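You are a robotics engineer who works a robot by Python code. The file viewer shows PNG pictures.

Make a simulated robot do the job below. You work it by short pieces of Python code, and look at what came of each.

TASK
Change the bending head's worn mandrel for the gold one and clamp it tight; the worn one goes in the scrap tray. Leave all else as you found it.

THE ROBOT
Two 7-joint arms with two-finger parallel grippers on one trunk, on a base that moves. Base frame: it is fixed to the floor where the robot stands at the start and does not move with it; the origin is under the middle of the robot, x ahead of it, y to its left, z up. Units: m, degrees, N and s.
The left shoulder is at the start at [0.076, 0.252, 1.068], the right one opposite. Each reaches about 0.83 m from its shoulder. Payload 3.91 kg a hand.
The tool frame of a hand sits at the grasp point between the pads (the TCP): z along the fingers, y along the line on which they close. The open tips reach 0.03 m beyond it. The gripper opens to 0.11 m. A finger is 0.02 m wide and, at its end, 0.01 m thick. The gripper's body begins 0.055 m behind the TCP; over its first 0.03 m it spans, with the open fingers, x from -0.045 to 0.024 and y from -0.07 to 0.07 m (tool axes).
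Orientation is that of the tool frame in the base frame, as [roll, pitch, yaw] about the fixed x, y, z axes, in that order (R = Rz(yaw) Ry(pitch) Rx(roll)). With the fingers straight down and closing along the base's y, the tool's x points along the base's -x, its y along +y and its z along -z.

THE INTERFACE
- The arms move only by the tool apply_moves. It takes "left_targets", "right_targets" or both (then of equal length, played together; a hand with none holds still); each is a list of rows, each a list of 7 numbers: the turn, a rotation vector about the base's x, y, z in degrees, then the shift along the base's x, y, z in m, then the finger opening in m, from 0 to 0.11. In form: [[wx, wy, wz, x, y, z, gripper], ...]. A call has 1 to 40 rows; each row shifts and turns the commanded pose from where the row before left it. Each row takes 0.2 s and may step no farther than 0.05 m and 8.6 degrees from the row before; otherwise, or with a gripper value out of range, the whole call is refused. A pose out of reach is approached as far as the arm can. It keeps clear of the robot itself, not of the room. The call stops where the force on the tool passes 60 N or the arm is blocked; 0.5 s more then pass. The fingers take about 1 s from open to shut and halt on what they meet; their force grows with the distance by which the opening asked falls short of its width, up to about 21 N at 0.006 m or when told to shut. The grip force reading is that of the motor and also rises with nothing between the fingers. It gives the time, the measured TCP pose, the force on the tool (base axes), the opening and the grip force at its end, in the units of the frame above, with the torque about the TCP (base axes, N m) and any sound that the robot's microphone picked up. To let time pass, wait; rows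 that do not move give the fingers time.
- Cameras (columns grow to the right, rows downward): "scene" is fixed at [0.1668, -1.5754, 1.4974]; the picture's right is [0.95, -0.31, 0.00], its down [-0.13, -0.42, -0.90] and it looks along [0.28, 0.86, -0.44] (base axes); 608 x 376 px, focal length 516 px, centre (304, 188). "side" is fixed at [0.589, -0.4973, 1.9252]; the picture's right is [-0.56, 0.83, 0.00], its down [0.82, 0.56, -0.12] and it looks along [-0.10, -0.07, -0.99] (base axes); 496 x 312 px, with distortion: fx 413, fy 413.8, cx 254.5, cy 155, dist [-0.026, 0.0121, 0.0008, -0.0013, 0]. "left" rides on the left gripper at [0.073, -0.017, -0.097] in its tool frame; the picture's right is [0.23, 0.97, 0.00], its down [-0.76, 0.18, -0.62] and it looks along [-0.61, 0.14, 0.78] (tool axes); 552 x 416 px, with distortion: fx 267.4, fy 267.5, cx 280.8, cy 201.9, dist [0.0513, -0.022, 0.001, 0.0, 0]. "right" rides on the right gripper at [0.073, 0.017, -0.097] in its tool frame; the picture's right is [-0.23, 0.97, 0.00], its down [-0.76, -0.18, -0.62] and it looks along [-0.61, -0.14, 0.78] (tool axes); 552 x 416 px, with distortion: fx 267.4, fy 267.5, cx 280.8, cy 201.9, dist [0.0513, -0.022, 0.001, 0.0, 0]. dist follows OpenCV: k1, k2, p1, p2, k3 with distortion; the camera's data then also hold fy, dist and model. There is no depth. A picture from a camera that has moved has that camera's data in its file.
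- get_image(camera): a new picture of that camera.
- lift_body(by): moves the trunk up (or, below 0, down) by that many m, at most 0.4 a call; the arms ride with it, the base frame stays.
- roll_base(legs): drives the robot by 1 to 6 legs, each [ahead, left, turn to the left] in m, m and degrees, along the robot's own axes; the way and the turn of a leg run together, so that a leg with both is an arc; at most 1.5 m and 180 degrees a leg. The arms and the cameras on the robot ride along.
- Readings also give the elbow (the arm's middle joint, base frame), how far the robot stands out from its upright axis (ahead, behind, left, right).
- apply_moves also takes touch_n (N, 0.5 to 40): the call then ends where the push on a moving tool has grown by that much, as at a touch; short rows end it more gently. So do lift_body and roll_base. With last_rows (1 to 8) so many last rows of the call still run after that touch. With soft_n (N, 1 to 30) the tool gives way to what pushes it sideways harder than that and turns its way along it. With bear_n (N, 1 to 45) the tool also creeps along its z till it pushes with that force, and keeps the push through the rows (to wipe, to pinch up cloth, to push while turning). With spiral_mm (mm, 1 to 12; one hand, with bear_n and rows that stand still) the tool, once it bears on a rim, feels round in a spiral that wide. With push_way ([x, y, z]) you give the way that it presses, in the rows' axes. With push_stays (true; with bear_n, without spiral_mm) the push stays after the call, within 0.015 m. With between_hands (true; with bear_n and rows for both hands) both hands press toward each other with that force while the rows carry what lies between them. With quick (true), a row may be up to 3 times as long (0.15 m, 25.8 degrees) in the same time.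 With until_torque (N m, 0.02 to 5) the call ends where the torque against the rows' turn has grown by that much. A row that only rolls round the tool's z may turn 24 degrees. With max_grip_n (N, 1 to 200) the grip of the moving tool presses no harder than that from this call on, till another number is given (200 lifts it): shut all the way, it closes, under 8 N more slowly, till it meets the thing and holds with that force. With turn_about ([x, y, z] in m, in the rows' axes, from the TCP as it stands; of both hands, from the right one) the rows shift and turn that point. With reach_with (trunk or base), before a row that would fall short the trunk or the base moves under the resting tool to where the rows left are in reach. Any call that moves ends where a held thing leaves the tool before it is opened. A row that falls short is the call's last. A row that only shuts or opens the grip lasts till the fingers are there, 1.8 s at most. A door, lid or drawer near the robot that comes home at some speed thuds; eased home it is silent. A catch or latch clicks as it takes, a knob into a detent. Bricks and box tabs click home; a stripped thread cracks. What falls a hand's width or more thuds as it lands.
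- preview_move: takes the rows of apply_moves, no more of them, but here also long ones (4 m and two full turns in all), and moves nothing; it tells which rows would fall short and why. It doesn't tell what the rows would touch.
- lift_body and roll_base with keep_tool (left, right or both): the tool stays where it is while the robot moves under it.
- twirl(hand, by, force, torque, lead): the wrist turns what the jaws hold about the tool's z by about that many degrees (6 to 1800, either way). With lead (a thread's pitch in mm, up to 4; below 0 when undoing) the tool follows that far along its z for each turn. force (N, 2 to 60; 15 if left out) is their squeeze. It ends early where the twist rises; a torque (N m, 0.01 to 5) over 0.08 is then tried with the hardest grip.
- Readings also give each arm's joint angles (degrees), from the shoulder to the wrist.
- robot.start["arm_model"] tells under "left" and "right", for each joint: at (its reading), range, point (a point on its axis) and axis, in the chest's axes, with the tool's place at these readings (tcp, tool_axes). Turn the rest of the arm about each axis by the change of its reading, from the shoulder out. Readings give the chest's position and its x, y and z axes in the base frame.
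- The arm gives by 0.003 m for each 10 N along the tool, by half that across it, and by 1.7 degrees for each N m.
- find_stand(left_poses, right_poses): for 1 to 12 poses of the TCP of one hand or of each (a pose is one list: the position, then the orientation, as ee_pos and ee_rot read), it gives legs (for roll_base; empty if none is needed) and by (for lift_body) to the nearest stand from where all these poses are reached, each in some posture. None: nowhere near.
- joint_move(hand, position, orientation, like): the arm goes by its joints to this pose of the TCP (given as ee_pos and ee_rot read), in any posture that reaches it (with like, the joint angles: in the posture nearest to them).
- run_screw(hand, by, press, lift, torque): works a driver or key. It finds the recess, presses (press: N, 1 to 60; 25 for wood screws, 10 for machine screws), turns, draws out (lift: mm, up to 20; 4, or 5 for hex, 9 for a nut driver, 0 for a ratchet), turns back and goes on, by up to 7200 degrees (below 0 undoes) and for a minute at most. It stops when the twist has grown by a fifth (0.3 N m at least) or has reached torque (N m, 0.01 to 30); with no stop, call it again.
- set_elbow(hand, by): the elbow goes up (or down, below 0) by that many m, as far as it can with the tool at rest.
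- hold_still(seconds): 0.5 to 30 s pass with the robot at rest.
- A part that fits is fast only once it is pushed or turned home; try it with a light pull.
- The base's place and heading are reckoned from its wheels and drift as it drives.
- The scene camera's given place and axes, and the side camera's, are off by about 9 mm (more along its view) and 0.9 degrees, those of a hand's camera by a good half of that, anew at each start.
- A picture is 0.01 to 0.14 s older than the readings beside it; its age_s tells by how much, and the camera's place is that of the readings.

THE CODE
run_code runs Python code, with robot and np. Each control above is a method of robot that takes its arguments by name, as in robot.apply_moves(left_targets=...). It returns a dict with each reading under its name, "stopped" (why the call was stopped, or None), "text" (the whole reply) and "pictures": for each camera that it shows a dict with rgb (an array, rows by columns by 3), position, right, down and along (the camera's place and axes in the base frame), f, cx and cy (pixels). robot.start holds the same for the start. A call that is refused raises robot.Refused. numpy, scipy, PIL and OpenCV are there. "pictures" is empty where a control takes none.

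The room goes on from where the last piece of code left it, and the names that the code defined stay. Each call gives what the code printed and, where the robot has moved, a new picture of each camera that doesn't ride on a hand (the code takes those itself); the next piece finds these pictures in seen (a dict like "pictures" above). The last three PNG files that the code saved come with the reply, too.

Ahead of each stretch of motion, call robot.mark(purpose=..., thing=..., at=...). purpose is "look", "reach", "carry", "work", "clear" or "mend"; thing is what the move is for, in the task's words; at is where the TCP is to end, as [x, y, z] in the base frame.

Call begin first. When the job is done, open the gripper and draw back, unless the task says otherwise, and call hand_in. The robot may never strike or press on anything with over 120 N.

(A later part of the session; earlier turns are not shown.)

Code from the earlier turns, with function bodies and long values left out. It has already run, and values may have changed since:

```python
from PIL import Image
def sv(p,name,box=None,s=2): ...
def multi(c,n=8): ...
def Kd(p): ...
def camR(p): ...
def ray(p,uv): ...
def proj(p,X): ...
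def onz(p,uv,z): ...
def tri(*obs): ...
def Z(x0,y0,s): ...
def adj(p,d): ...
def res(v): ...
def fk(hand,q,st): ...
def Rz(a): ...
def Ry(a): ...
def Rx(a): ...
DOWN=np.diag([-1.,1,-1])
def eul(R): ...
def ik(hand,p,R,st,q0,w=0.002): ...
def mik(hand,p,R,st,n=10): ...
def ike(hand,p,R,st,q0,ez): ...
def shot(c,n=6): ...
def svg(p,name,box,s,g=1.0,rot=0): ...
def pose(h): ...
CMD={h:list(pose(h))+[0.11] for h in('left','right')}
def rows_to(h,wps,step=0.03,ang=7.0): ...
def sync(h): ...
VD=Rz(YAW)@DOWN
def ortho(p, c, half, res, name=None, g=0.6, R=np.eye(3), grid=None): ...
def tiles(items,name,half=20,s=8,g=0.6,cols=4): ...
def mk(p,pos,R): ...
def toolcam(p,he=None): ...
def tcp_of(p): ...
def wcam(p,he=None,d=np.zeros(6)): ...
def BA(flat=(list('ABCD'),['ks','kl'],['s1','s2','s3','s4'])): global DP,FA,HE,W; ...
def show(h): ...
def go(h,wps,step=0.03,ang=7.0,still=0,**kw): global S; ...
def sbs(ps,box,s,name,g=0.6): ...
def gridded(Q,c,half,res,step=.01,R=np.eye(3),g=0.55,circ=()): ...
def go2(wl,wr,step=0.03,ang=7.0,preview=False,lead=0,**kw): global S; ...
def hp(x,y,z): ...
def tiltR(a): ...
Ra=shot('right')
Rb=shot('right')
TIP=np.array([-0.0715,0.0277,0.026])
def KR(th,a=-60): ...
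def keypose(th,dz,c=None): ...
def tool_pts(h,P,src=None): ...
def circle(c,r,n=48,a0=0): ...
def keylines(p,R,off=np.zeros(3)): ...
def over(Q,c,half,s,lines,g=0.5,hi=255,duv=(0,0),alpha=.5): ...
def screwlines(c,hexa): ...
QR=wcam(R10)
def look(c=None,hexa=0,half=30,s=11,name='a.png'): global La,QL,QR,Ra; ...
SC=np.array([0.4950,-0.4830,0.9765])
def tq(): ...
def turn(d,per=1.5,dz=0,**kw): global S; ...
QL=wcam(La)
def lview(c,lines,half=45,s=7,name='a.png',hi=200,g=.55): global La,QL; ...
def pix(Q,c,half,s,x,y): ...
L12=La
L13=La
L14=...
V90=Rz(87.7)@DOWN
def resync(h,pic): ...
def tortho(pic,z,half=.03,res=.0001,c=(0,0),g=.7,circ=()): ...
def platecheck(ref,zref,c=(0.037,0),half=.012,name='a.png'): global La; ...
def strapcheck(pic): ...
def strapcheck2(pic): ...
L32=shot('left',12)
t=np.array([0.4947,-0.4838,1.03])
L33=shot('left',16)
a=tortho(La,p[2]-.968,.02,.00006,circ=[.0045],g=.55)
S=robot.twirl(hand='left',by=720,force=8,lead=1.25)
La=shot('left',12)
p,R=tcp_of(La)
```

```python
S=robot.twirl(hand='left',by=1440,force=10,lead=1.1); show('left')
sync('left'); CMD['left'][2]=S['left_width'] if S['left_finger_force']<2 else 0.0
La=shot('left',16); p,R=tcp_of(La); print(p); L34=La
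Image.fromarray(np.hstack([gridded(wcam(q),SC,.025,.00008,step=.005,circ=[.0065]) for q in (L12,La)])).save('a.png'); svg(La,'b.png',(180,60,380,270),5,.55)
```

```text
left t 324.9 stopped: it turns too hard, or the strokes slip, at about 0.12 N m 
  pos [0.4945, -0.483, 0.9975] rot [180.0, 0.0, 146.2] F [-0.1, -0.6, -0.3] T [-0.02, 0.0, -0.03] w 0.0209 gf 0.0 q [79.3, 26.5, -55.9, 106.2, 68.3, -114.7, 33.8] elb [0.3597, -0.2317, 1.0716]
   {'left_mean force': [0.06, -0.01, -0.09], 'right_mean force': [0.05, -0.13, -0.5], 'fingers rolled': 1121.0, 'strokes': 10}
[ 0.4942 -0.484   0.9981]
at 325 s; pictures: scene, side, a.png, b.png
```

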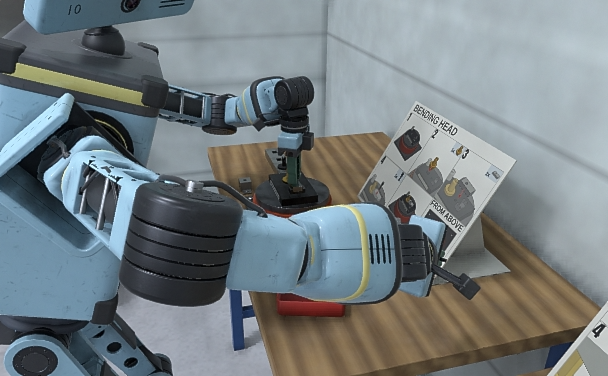

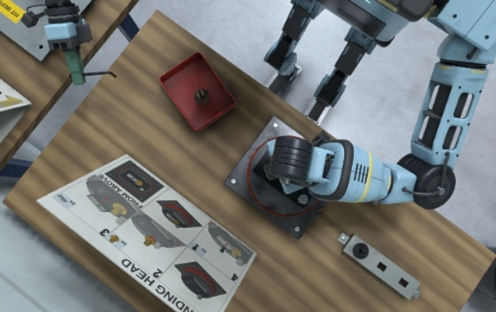

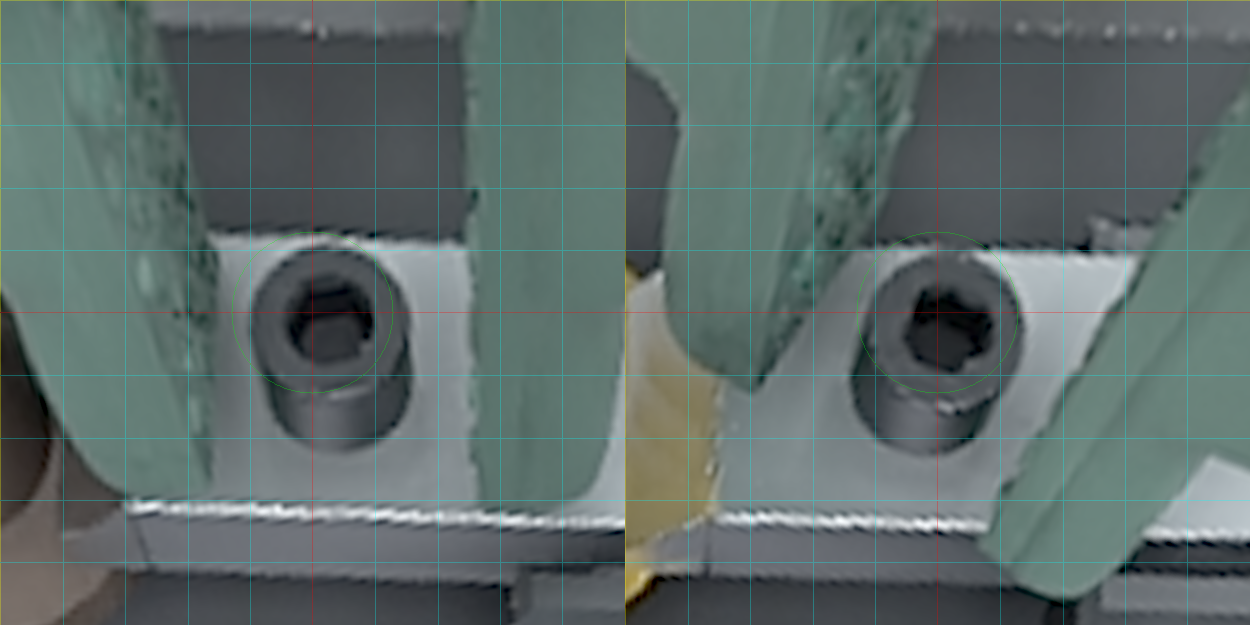

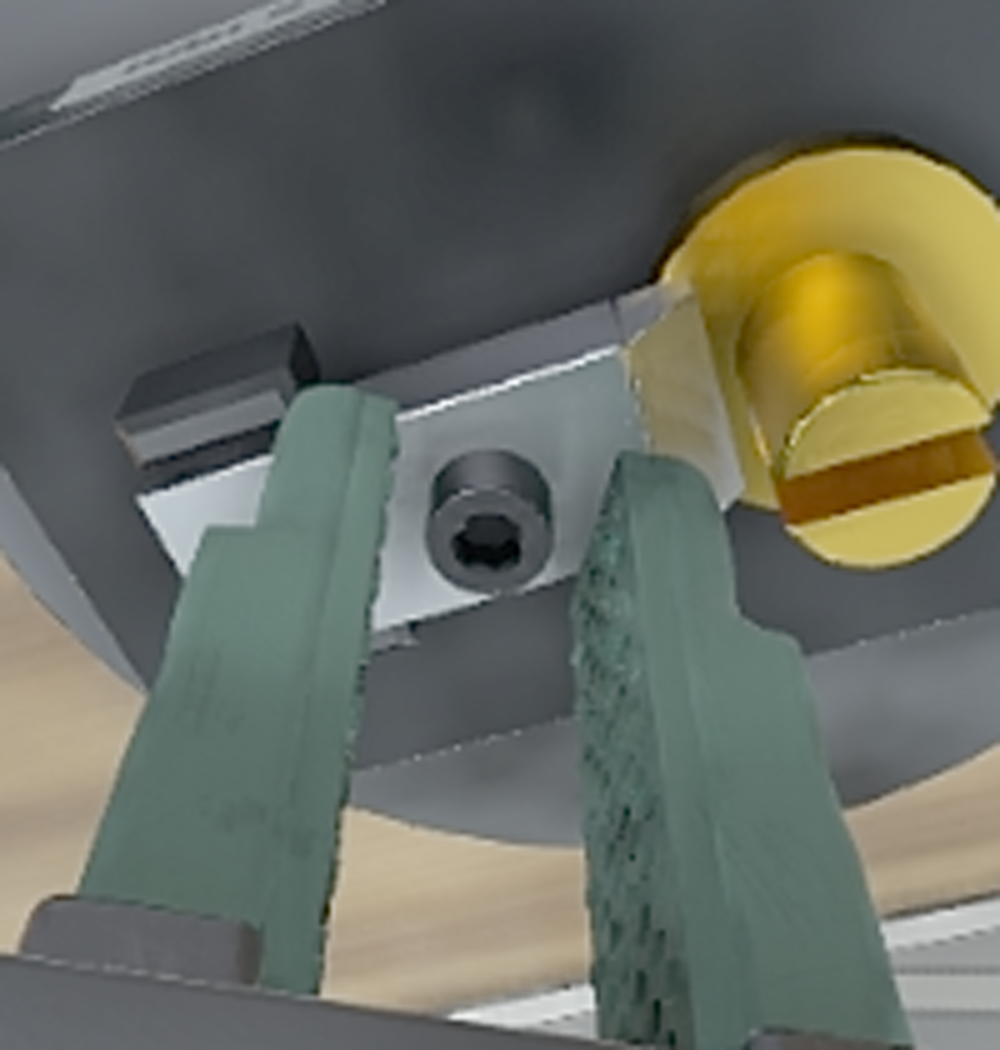

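```python
resync('left',L34); p=CMD['left'][0]
wl=[(p+[0,0,0.036],None,0.03),(SC+[0,0.092,0.055],VD,0.03)]
pA,RA=keypose(159,0.018)
wr=[(pA+[0.005,-0.05,0.012],RA,0),(pA,RA,0)]
robot.mark(purpose='carry',thing='hex key',at=list(map(float,pA)))
go2(wl,wr,step=0.025,preview=True)
go2(wl,wr,step=0.025)
look(hexa=39); L35=La
c=onz(QL,proj(QL,SC),SC[2])
def hexview(Q,c): return np.clip(ortho(Q,c,.009,.00003,g=.5)*1.9,0,255).astype(np.uint8)
Image.fromarray(np.hstack([hexview(wcam(L34),SC+[-.0012,-.0008,0]),hexview(QL,SC)])).save('b.png'); sbs([Rb,Ra],(235,120,345,270),4,'c.png')
```

```text
20 every row is in reach
left t 329.4 stopped: None 
  pos [0.4954, -0.3892, 1.0312] rot [180.0, 0.1, 177.7] F [-0.2, -0.6, -0.6] T [0.01, 0.0, 0.0] w 0.0303 gf 0.0 q [95.8, 46.4, -70.9, 110.4, 84.8, -102.1, 60.3] elb [0.3308, -0.1375, 1.1594]
right t 329.4 stopped: None 
  pos [0.5554, -0.5206, 1.0328] rot [-120.1, -0.3, -21.2] F [0.4, -0.6, -0.8] T [-0.01, -0.02, 0.01] w 0.0052 gf 20.9 q [126.6, 13.3, -126.8, 97.9, -22.3, -5.2, 40.3] elb [0.3974, -0.9164, 1.2905]
tip-sc [-0.0013 -0.0033  0.0201] cmd [0.    0.    0.018]
at 329 s; pictures: scene, side, a.png, b.png, c.png
```

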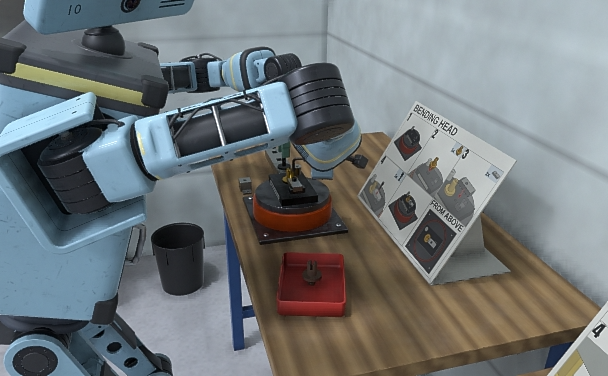

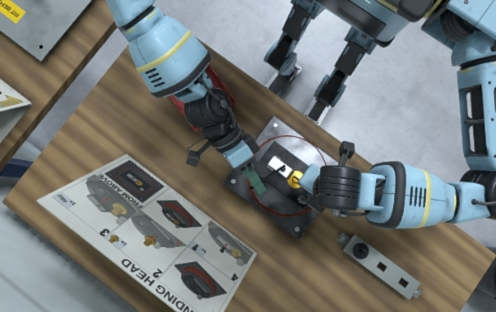

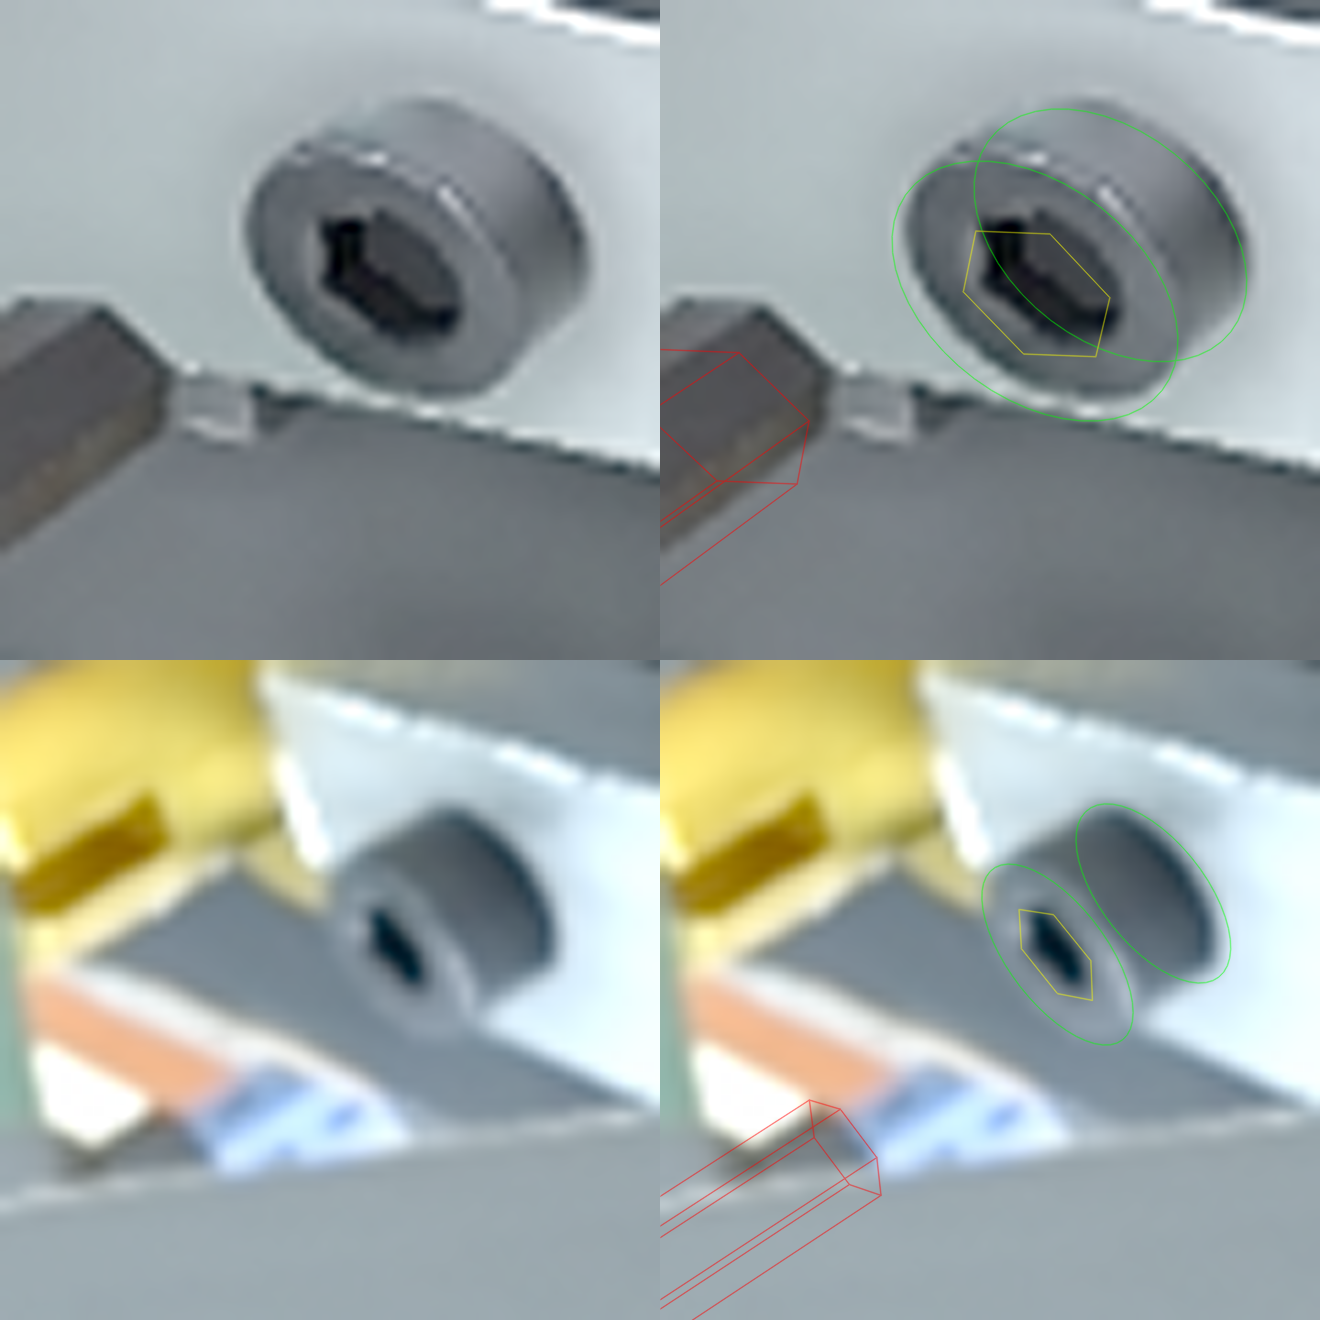

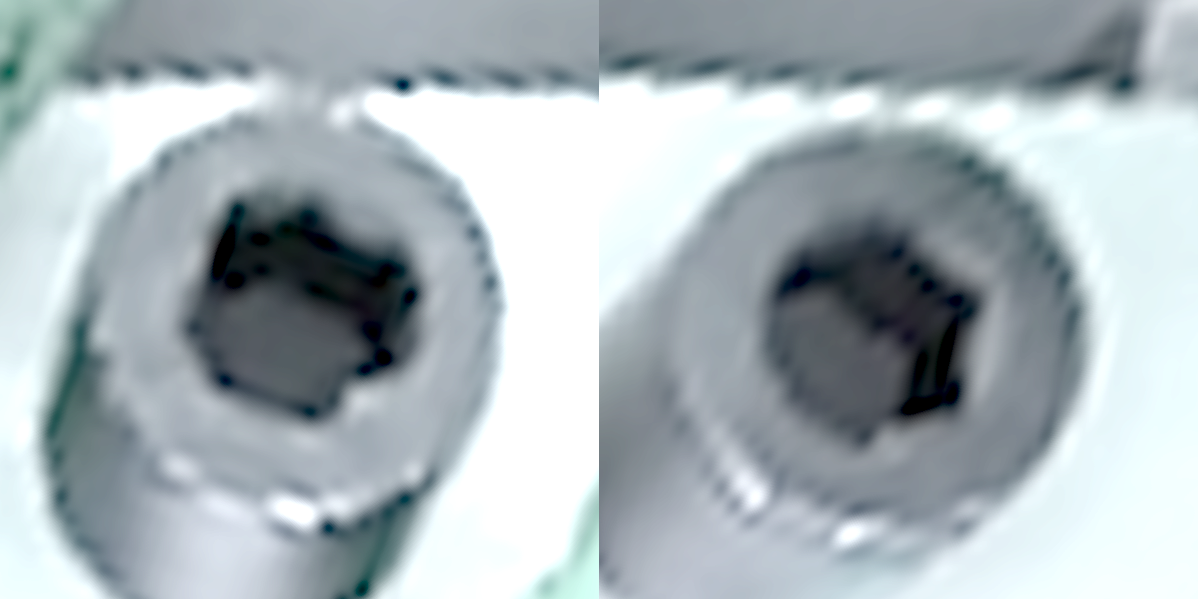

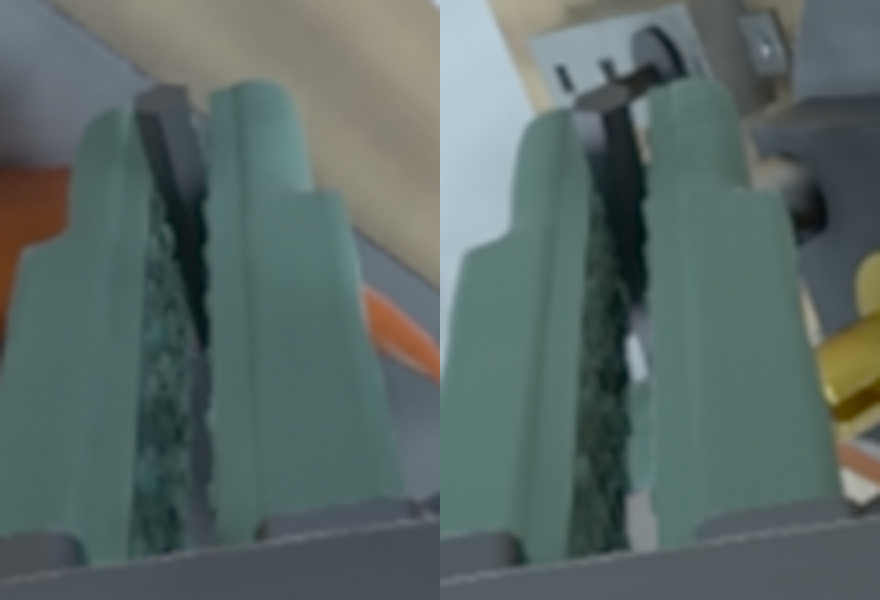

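```python
S=robot.set_elbow(hand='right',by=-0.12); show('right')
Ra=shot('right'); p,R=tcp_of(Ra); CMD['right']=[p,R,0.0]
pA,RA=keypose(166,0.004,SC+[0,-.0003,0])
go('right',[(pA+[0,0,.004],RA,0),(pA,RA,0)],step=0.004,ang=2.5,still=2)
look(hexa=46)
```

```text
right t 332.1 stopped: None 
  pos [0.5552, -0.5204, 1.0323] rot [-120.1, -0.3, -21.2] F [0.1, -0.1, -0.5] T [0.0, -0.01, 0.02] w 0.0052 gf 21.1 q [103.9, 22.1, -97.8, 97.7, 68.2, -22.3, -71.5] elb [0.3949, -0.9606, 1.1776]
right t 333.8 stopped: None 
  pos [0.5625, -0.507, 1.0166] rot [-120.1, 0.2, -14.0] F [0.1, 0.1, 0.5] T [-0.01, -0.01, 0.02] w 0.0052 gf 20.9 q [102.5, 19.1, -98.2, 90.1, 96.2, -20.5, -103.5] elb [0.3978, -0.9458, 1.1703]
   {'left_mean force': [-0.28, 0.14, -0.02], 'right_mean force': [0.19, -0.04, -0.22]}
tip-sc [0.0005 0.0019 0.0038] cmd [-0.     -0.0003  0.004 ]
at 334 s; pictures: scene, side, a.png
```

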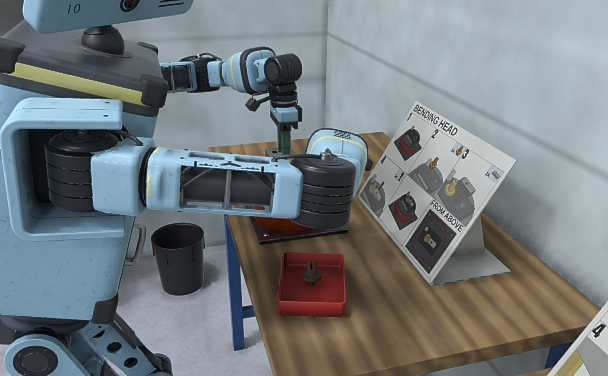

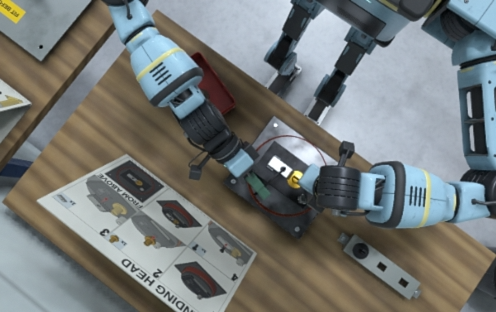

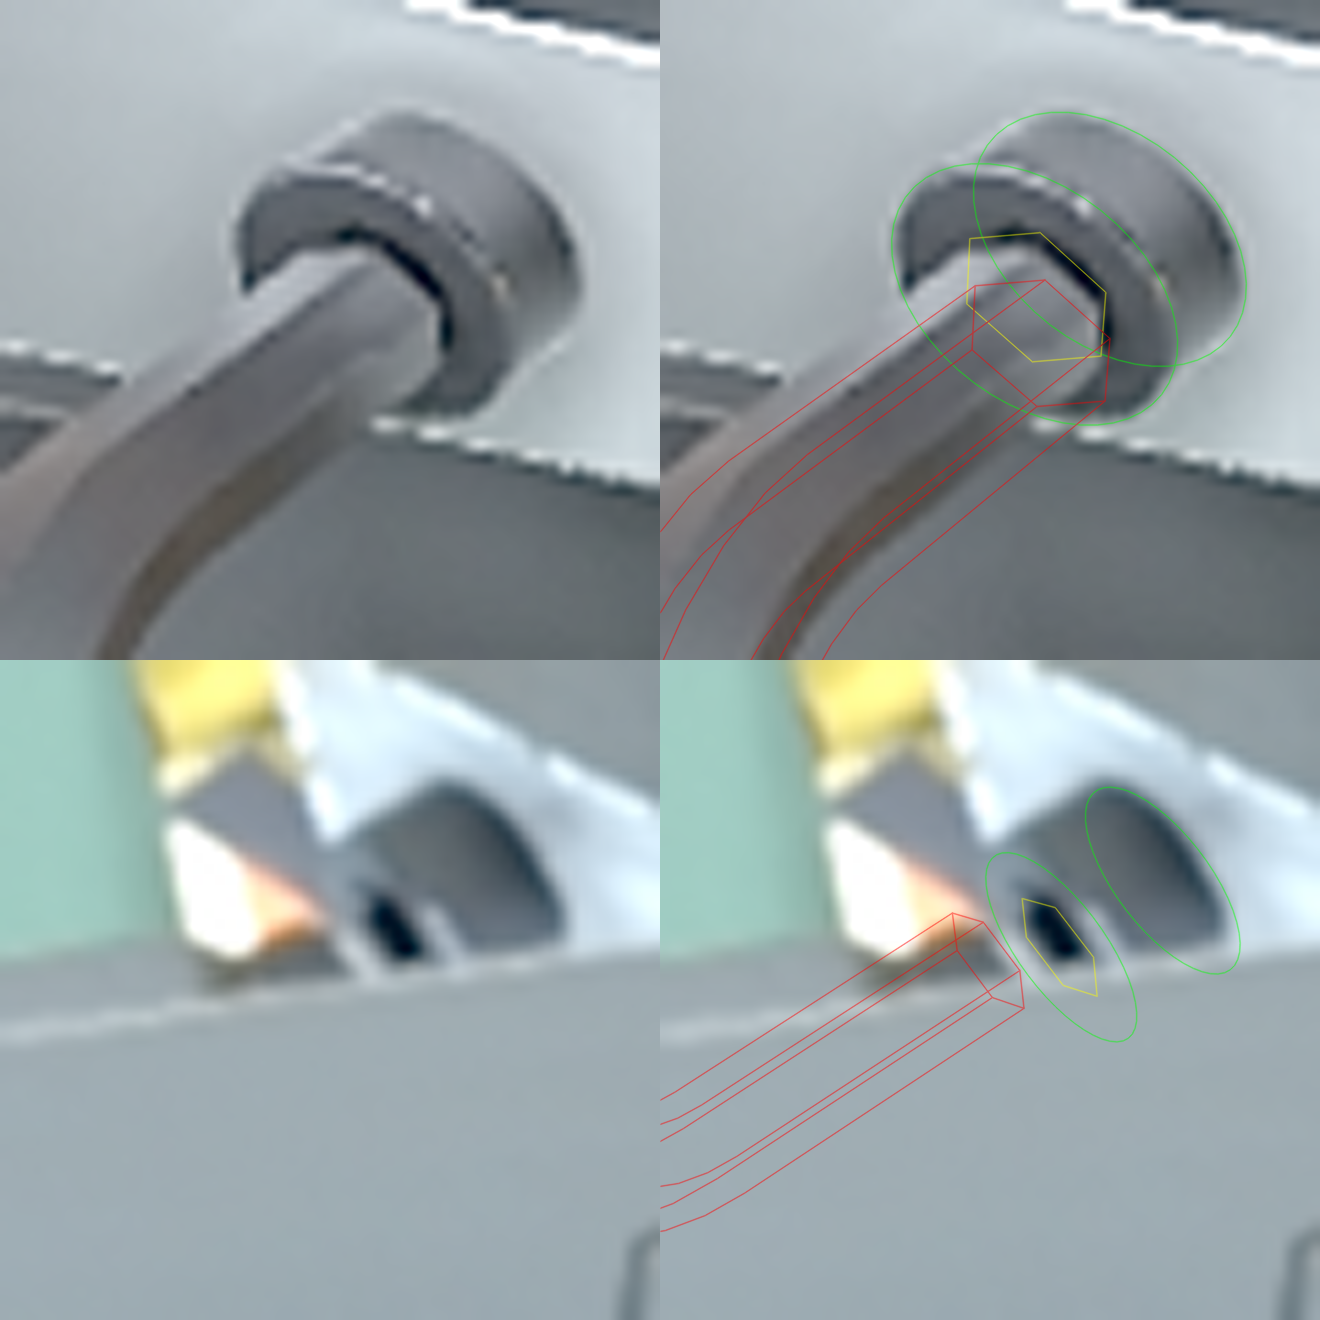

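```python
def offs(dkl,dsl,dkr,dsr):
    p,R=tcp_of(Ra); T=p+R@TIP
    a=tri((QL,proj(QL,T)+np.array(dkl)/11),(QR,proj(QR,T)+np.array(dkr)/11)); b=tri((QL,proj(QL,SC)+np.array(dsl)/11),(QR,proj(QR,SC)+np.array(dsr)/11))
    print(a,b,(a[0]-b[0])*1000); return a[0]-b[0]
d=offs((-12,-28),(3,-3),(6,9),(-5,-14))
```

```text
(array([ 0.4945, -0.4813,  0.9802]), [array([0.5, 0.5]), array([0.3, 0.4])]) (array([ 0.4953, -0.4827,  0.9762]), [array([0.7, 0.7]), array([0.4, 0.6])]) [-0.7902  1.3514  3.9389]
at 334 s; pictures: none, as the robot has not moved
```

```python
robot.mark(purpose='work',thing='clamp screw',at=list(map(float,keypose(166,-.005)[0])))
go('right',[(CMD['right'][0]+[.0008,-.0013,-.0015],None,0)])
go('right',[(CMD['right'][0]+[0,0,-.011],None,0)],step=0.0008,touch_n=2.5)
look(hexa=46)
```

```text
right t 334.3 stopped: None 
  pos [0.5637, -0.5098, 1.0154] rot [-120.1, 0.2, -14.0] F [0.4, -0.3, -0.6] T [-0.01, 0.0, 0.01] w 0.0052 gf 20.8 q [102.2, 19.3, -98.0, 90.0, 96.3, -20.6, -104.0] elb [0.3959, -0.9427, 1.1671]
right t 336.0 stopped: stopped in row 6 (right hand): the force on the tool changed by as much as was asked; the commanded pose now lies on the row's line, as far along as the tool got 
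  pos [0.5636, -0.5083, 1.0137] rot [-120.1, 0.3, -14.0] F [-1.2, 0.6, 1.1] T [0.0, 0.01, -0.01] w 0.0052 gf 21.0 q [101.8, 19.1, -97.9, 89.7, 96.2, -20.6, -104.2] elb [0.3936, -0.9397, 1.1636]
tip-sc [0.0012 0.0009 0.0009] cmd [ 0.0008 -0.0016  0.0002]
at 336 s; pictures: scene, side, a.png
```

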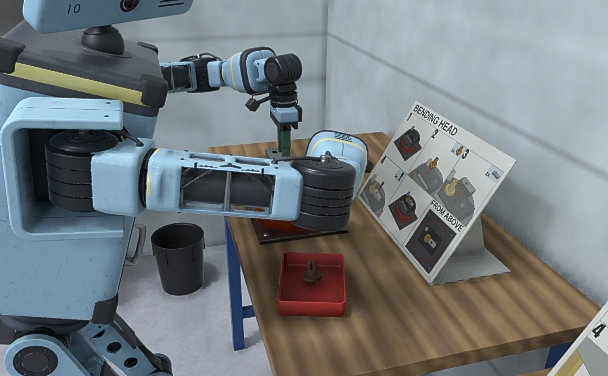

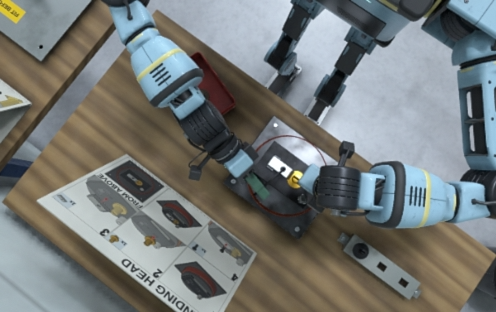

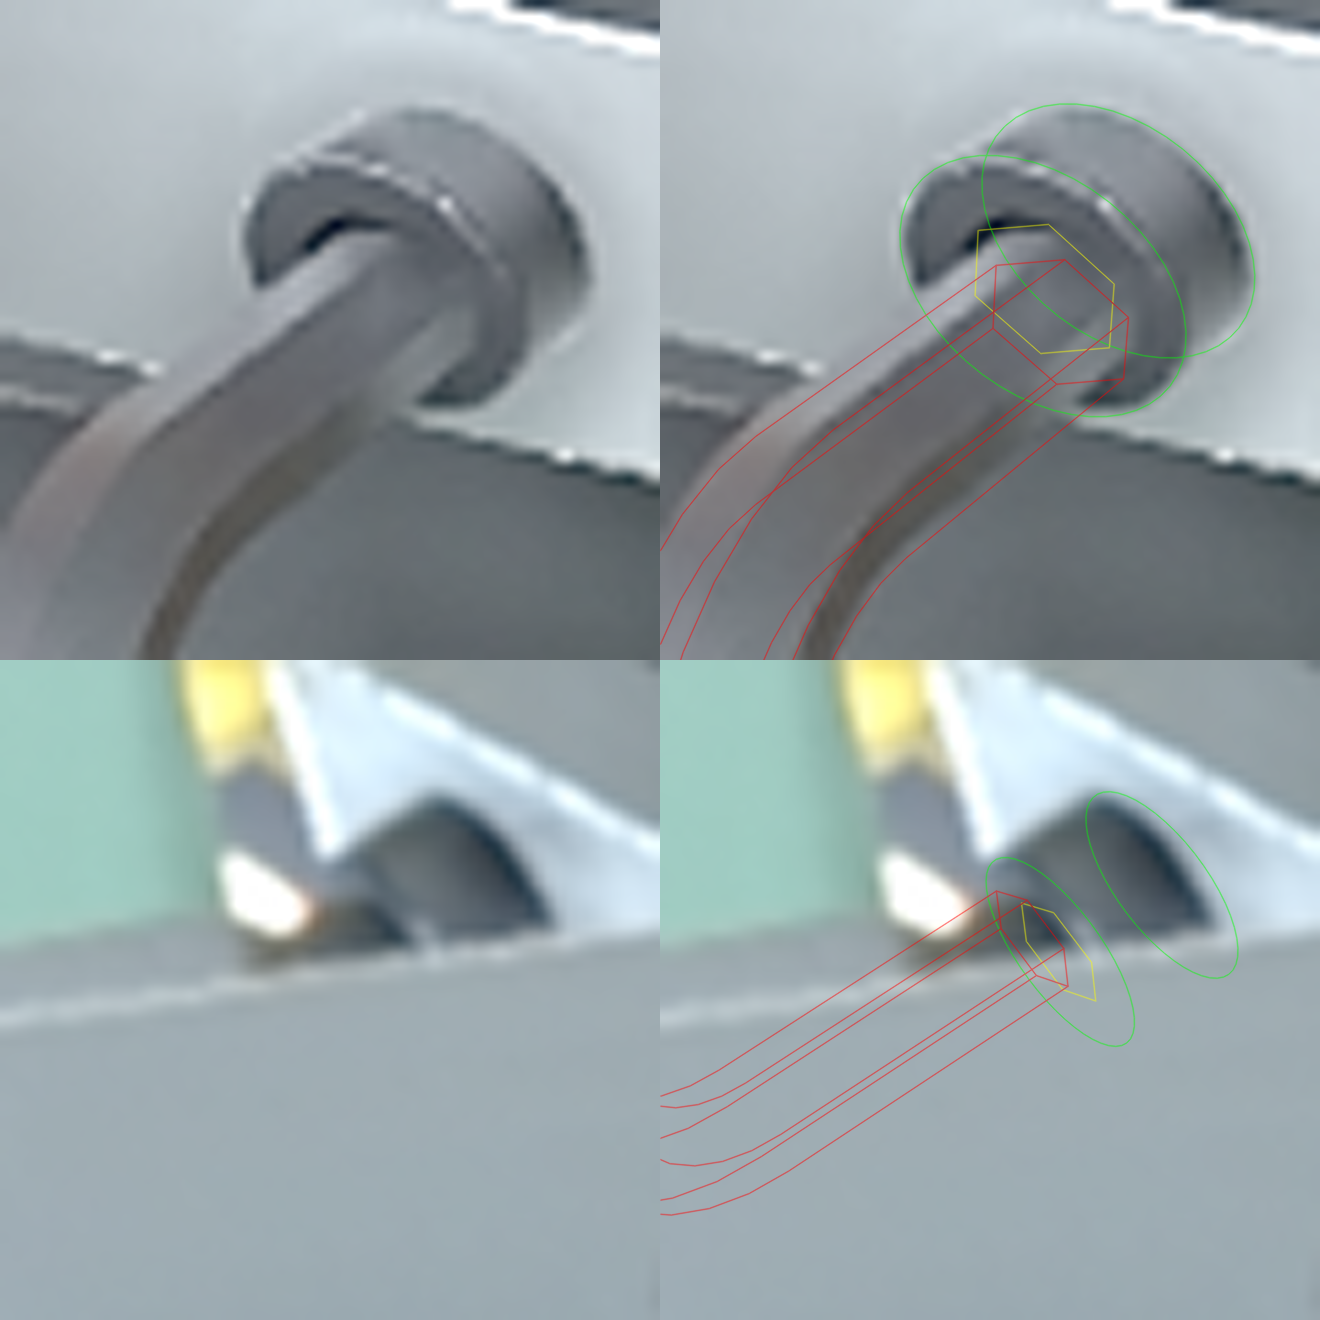

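```python
go('right',[(CMD['right'][0]+[-.0005,-.0005,0],None,0)],still=1)
go('right',[(CMD['right'][0]+[0,0,-.008],None,0)],step=0.0008,touch_n=2.5)
look(hexa=46)
```

```text
right t 336.4 stopped: None 
  pos [0.5636, -0.5083, 1.0137] rot [-120.1, 0.2, -14.0] F [-0.6, -0.7, 0.1] T [0.0, 0.04, -0.01] w 0.0052 gf 20.8 q [101.8, 19.1, -97.9, 89.7, 96.2, -20.6, -104.2] elb [0.3936, -0.9397, 1.1636]
right t 337.8 stopped: stopped in row 4 (right hand): the force on the tool changed by as much as was asked; the commanded pose now lies on the row's line, as far along as the tool got 
  pos [0.5634, -0.5087, 1.0133] rot [-119.9, 0.5, -14.1] F [-0.6, 0.6, 0.6] T [0.02, 0.04, 0.04] w 0.0052 gf 20.5 q [101.6, 19.2, -97.7, 89.7, 96.4, -20.6, -104.3] elb [0.396, -0.9452, 1.1652]
tip-sc [0.0007 0.0004 0.0009] cmd [ 0.0003 -0.0021 -0.0002]
at 338 s; pictures: scene, side, a.png
```

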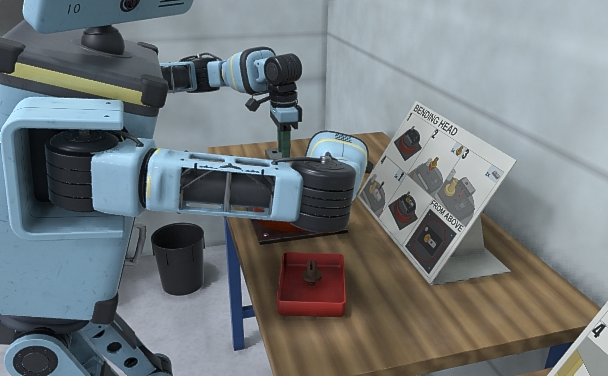

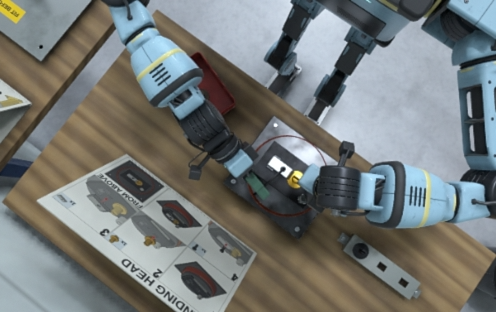

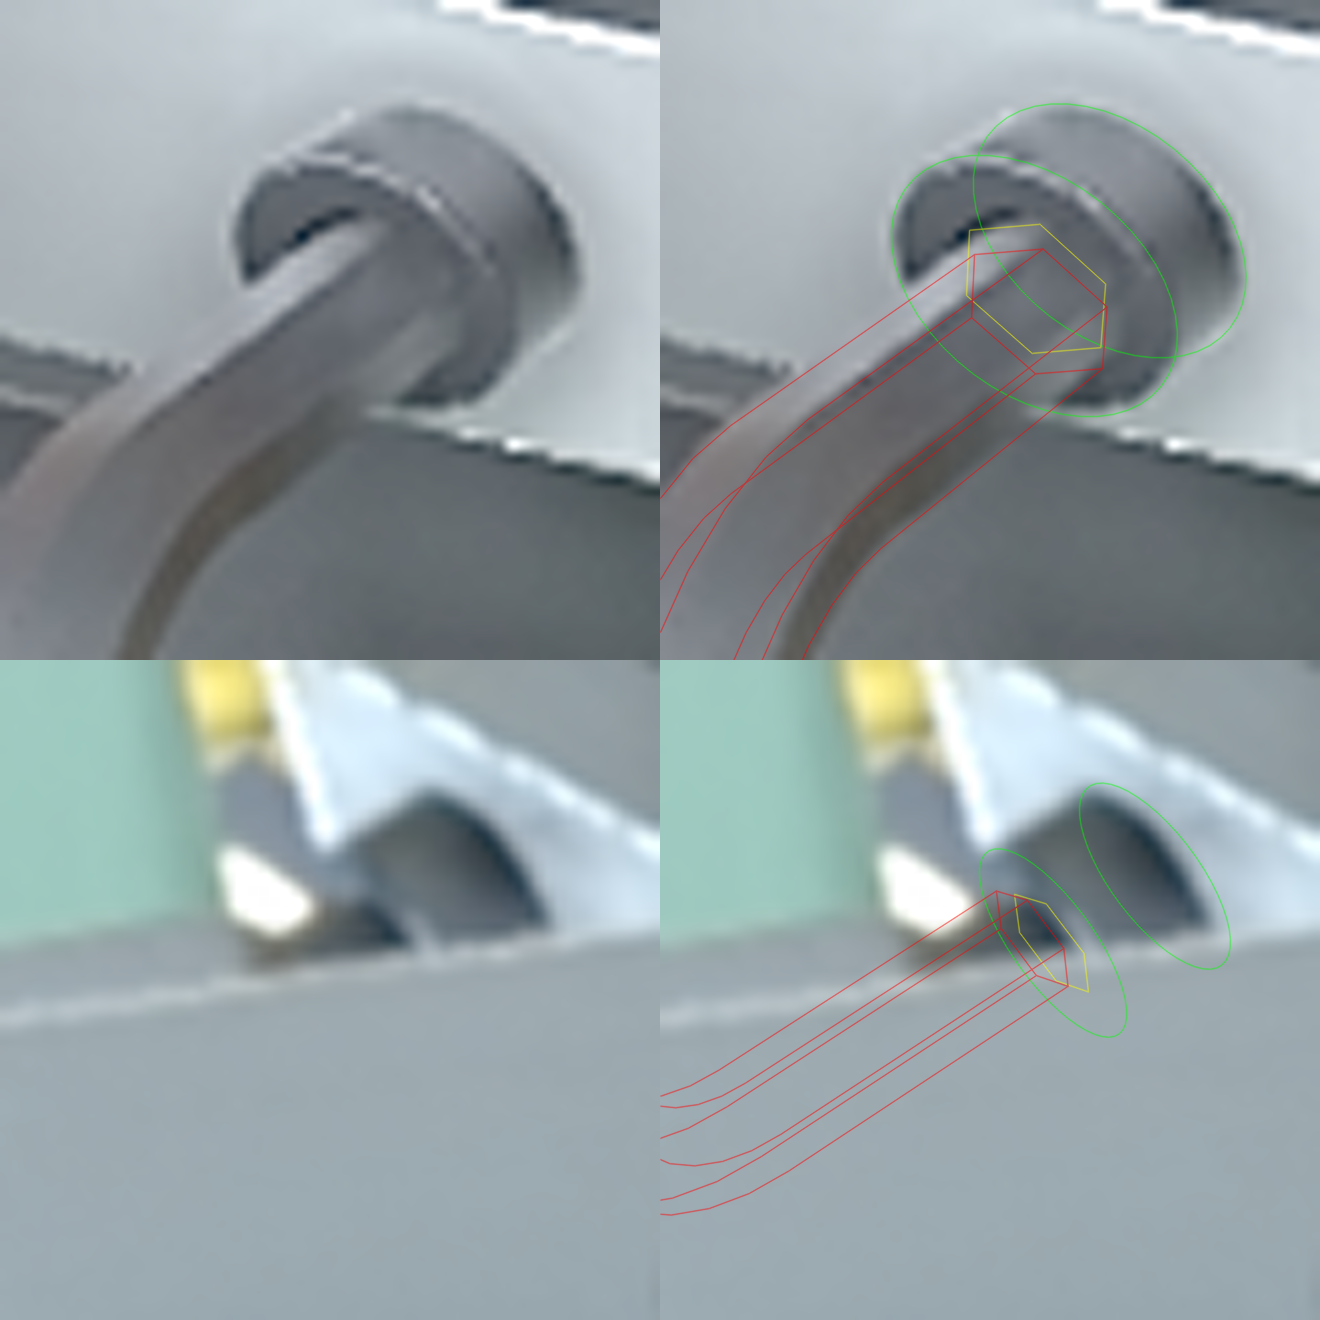

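```python
go('right',[(CMD['right'][0]+[0,-.0009,0],None,0)],step=.0005,still=1)
go('right',[(CMD['right'][0]+[0,0,-.008],None,0)],step=0.0008,touch_n=2.5)
look(hexa=46)
```

```text
right t 338.5 stopped: None 
  pos [0.5623, -0.5095, 1.014] rot [-120.0, 0.0, -14.1] F [0.0, 0.2, 1.2] T [0.06, 0.11, -0.01] w 0.0052 gf 20.1 q [101.8, 19.4, -98.0, 90.1, 95.7, -20.2, -103.7] elb [0.394, -0.9465, 1.164]
right t 339.8 stopped: stopped in row 4 (right hand): the force on the tool changed by as much as was asked; the commanded pose now lies on the row's line, as far along as the tool got 
  pos [0.5617, -0.5112, 1.0124] rot [-120.0, 0.1, -14.1] F [0.2, 0.7, 2.4] T [0.08, 0.1, -0.05] w 0.0053 gf 20.7 q [101.6, 19.6, -97.9, 90.2, 95.6, -20.3, -103.7] elb [0.3959, -0.9448, 1.1628]
tip-sc [ 0.     -0.0013 -0.0012] cmd [ 0.0003 -0.003  -0.0011]
at 340 s; pictures: scene, side, a.png
```

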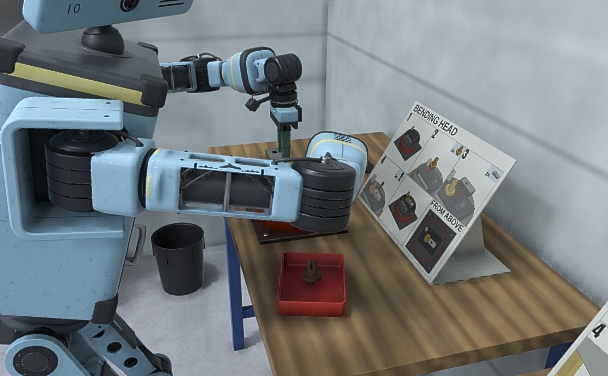

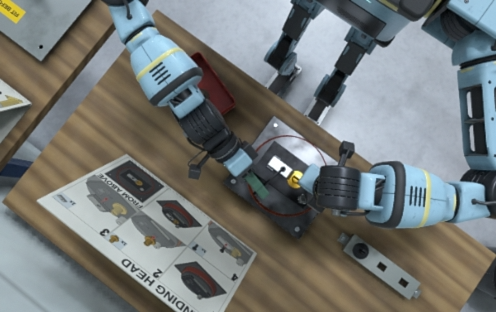

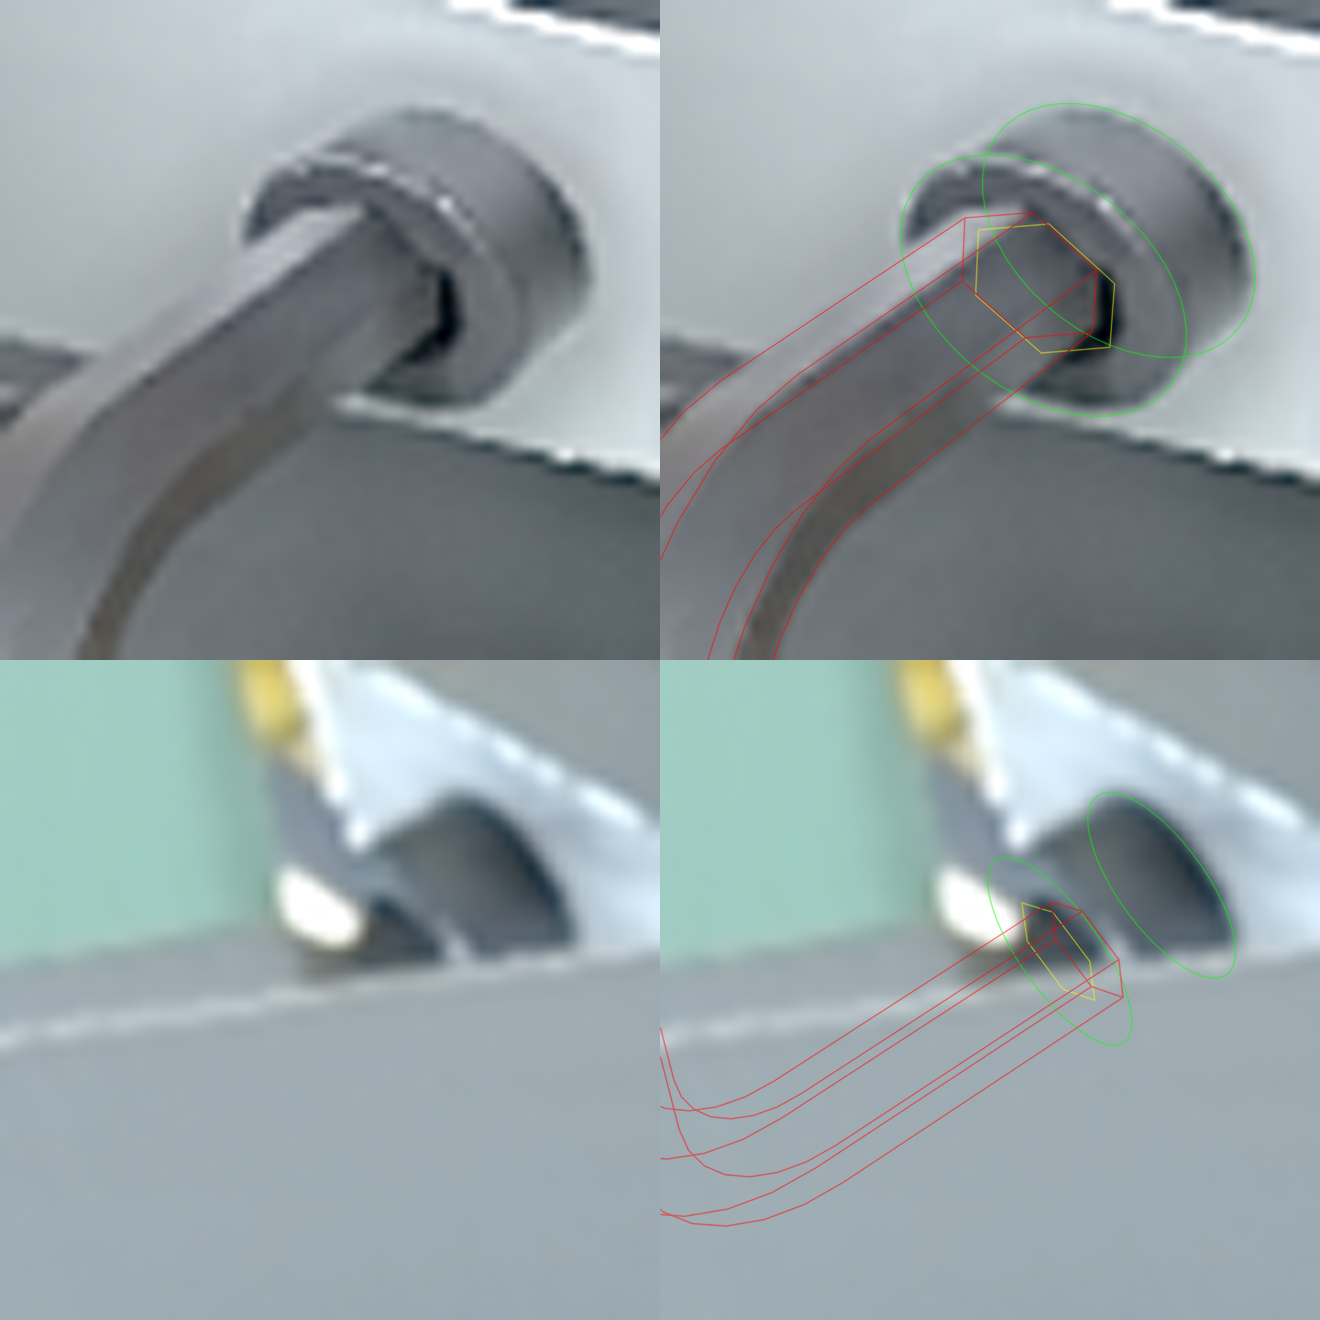

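```python
go('right',[(CMD['right'][0]+[.0003,.0008,0],None,0)],step=.0003,still=3)
look(hexa=46,half=22,s=15)
```

```text
right t 341.1 stopped: None 
  pos [0.5617, -0.5102, 1.0125] rot [-120.0, 0.0, -14.0] F [0.1, -0.2, 1.3] T [0.02, 0.05, 0.04] w 0.0052 gf 21.1 q [101.6, 19.4, -97.7, 90.0, 95.7, -20.5, -104.0] elb [0.3927, -0.9459, 1.1621]
   {'left_mean force': [-0.16, 0.13, -0.26], 'right_mean force': [0.29, -0.63, 1.25]}
tip-sc [-0.0002 -0.0004 -0.0003] cmd [ 0.0006 -0.0022 -0.0011]
at 341 s; pictures: scene, side, a.png
```

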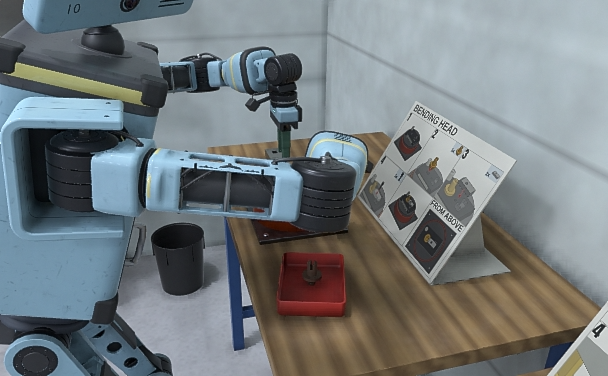

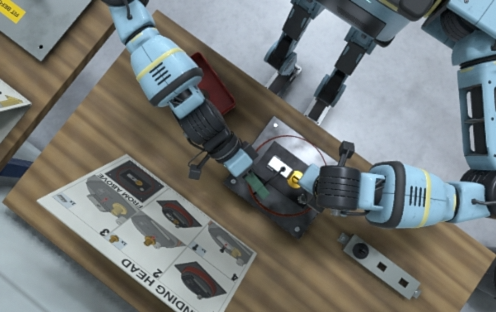

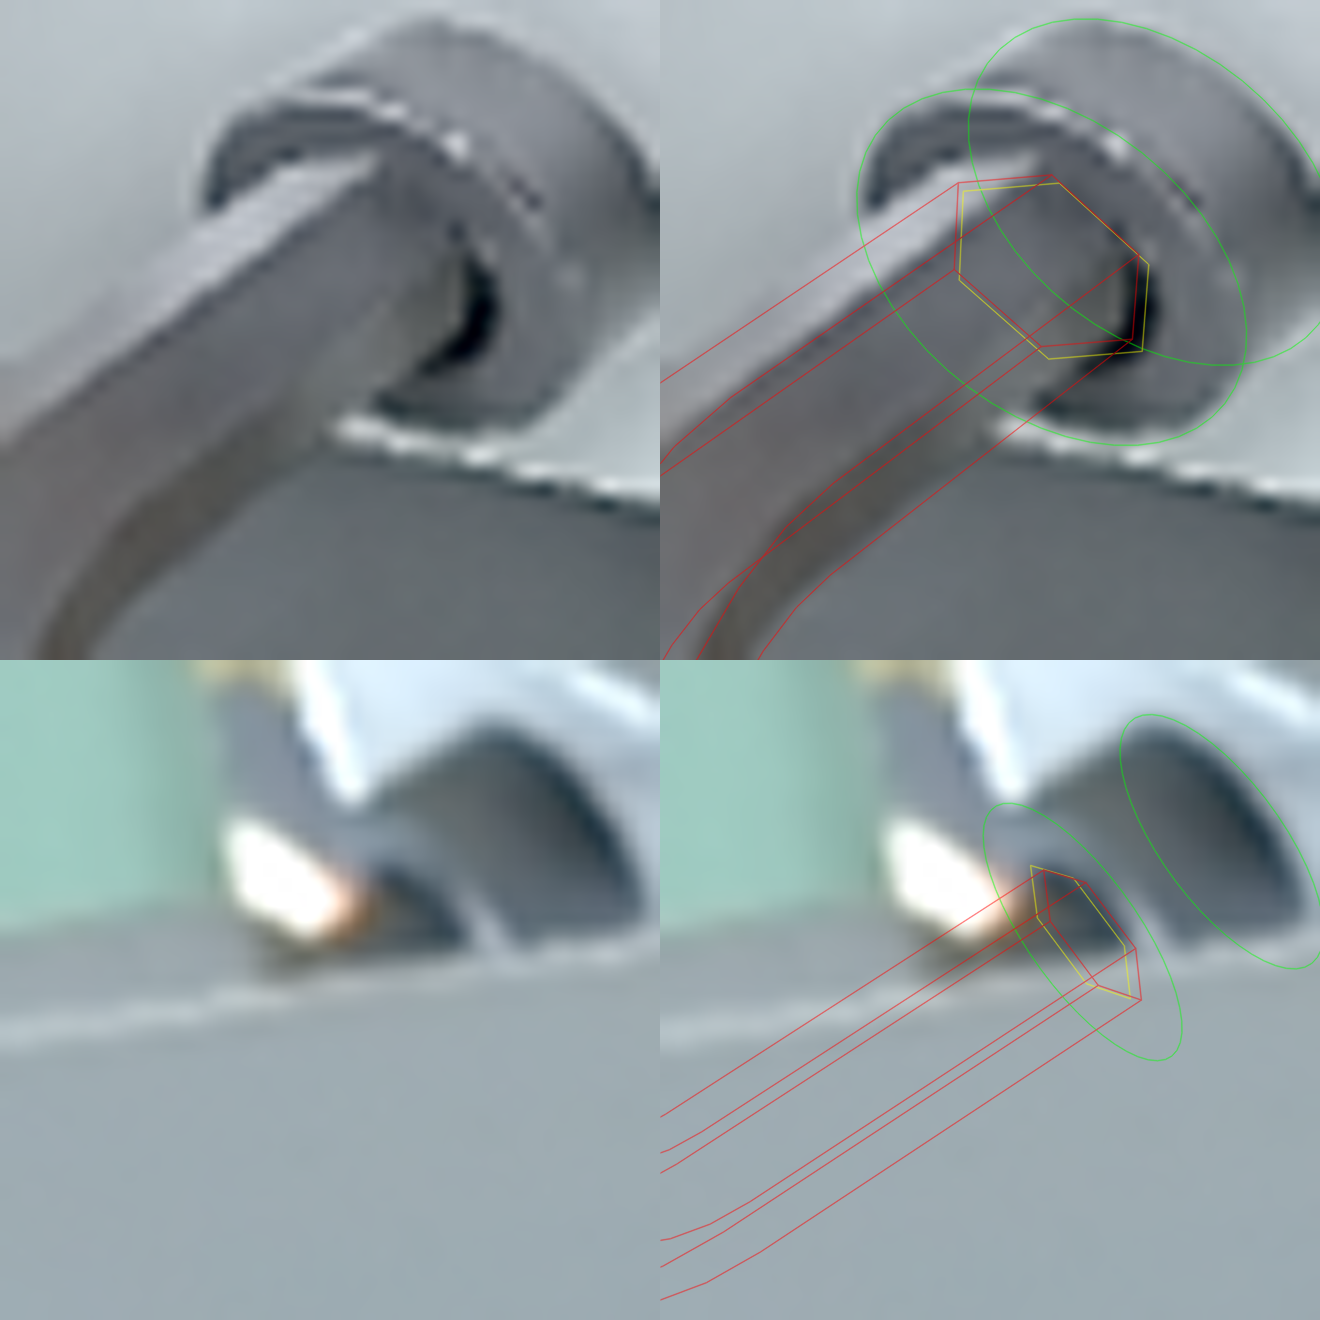

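```python
def rock(d,angs):
    p,R,g=CMD['right']; c=p+R@TIP; w=[]; n=len(angs)
    for i,a in enumerate(angs):
        Ri=Rz(a)@R; w.append((c+np.array(d)*(i+1)/n-Ri@TIP,Ri,0))
    go('right',w,still=3)
rock([.0005,.0003,-.0003],[-2,-4,-2,0,2,4,2,0])
look(hexa=46,half=22,s=15)
```

```text
right t 343.4 stopped: None 
  pos [0.5631, -0.5085, 1.0125] rot [-120.2, -0.1, -13.9] F [-0.4, 0.6, -2.2] T [-0.04, -0.08, 0.01] w 0.0052 gf 21.2 q [103.9, 18.8, -100.6, 89.6, 99.3, -18.7, -105.7] elb [0.3978, -0.9409, 1.1773]
   {'left_mean force': [-0.13, 0.21, 0.17], 'right_mean force': [0.07, 0.35, -1.21]}
tip-sc [ 0.0011  0.0009 -0.0008] cmd [ 0.0011 -0.0019 -0.0014]
at 343 s; pictures: scene, side, a.png
```

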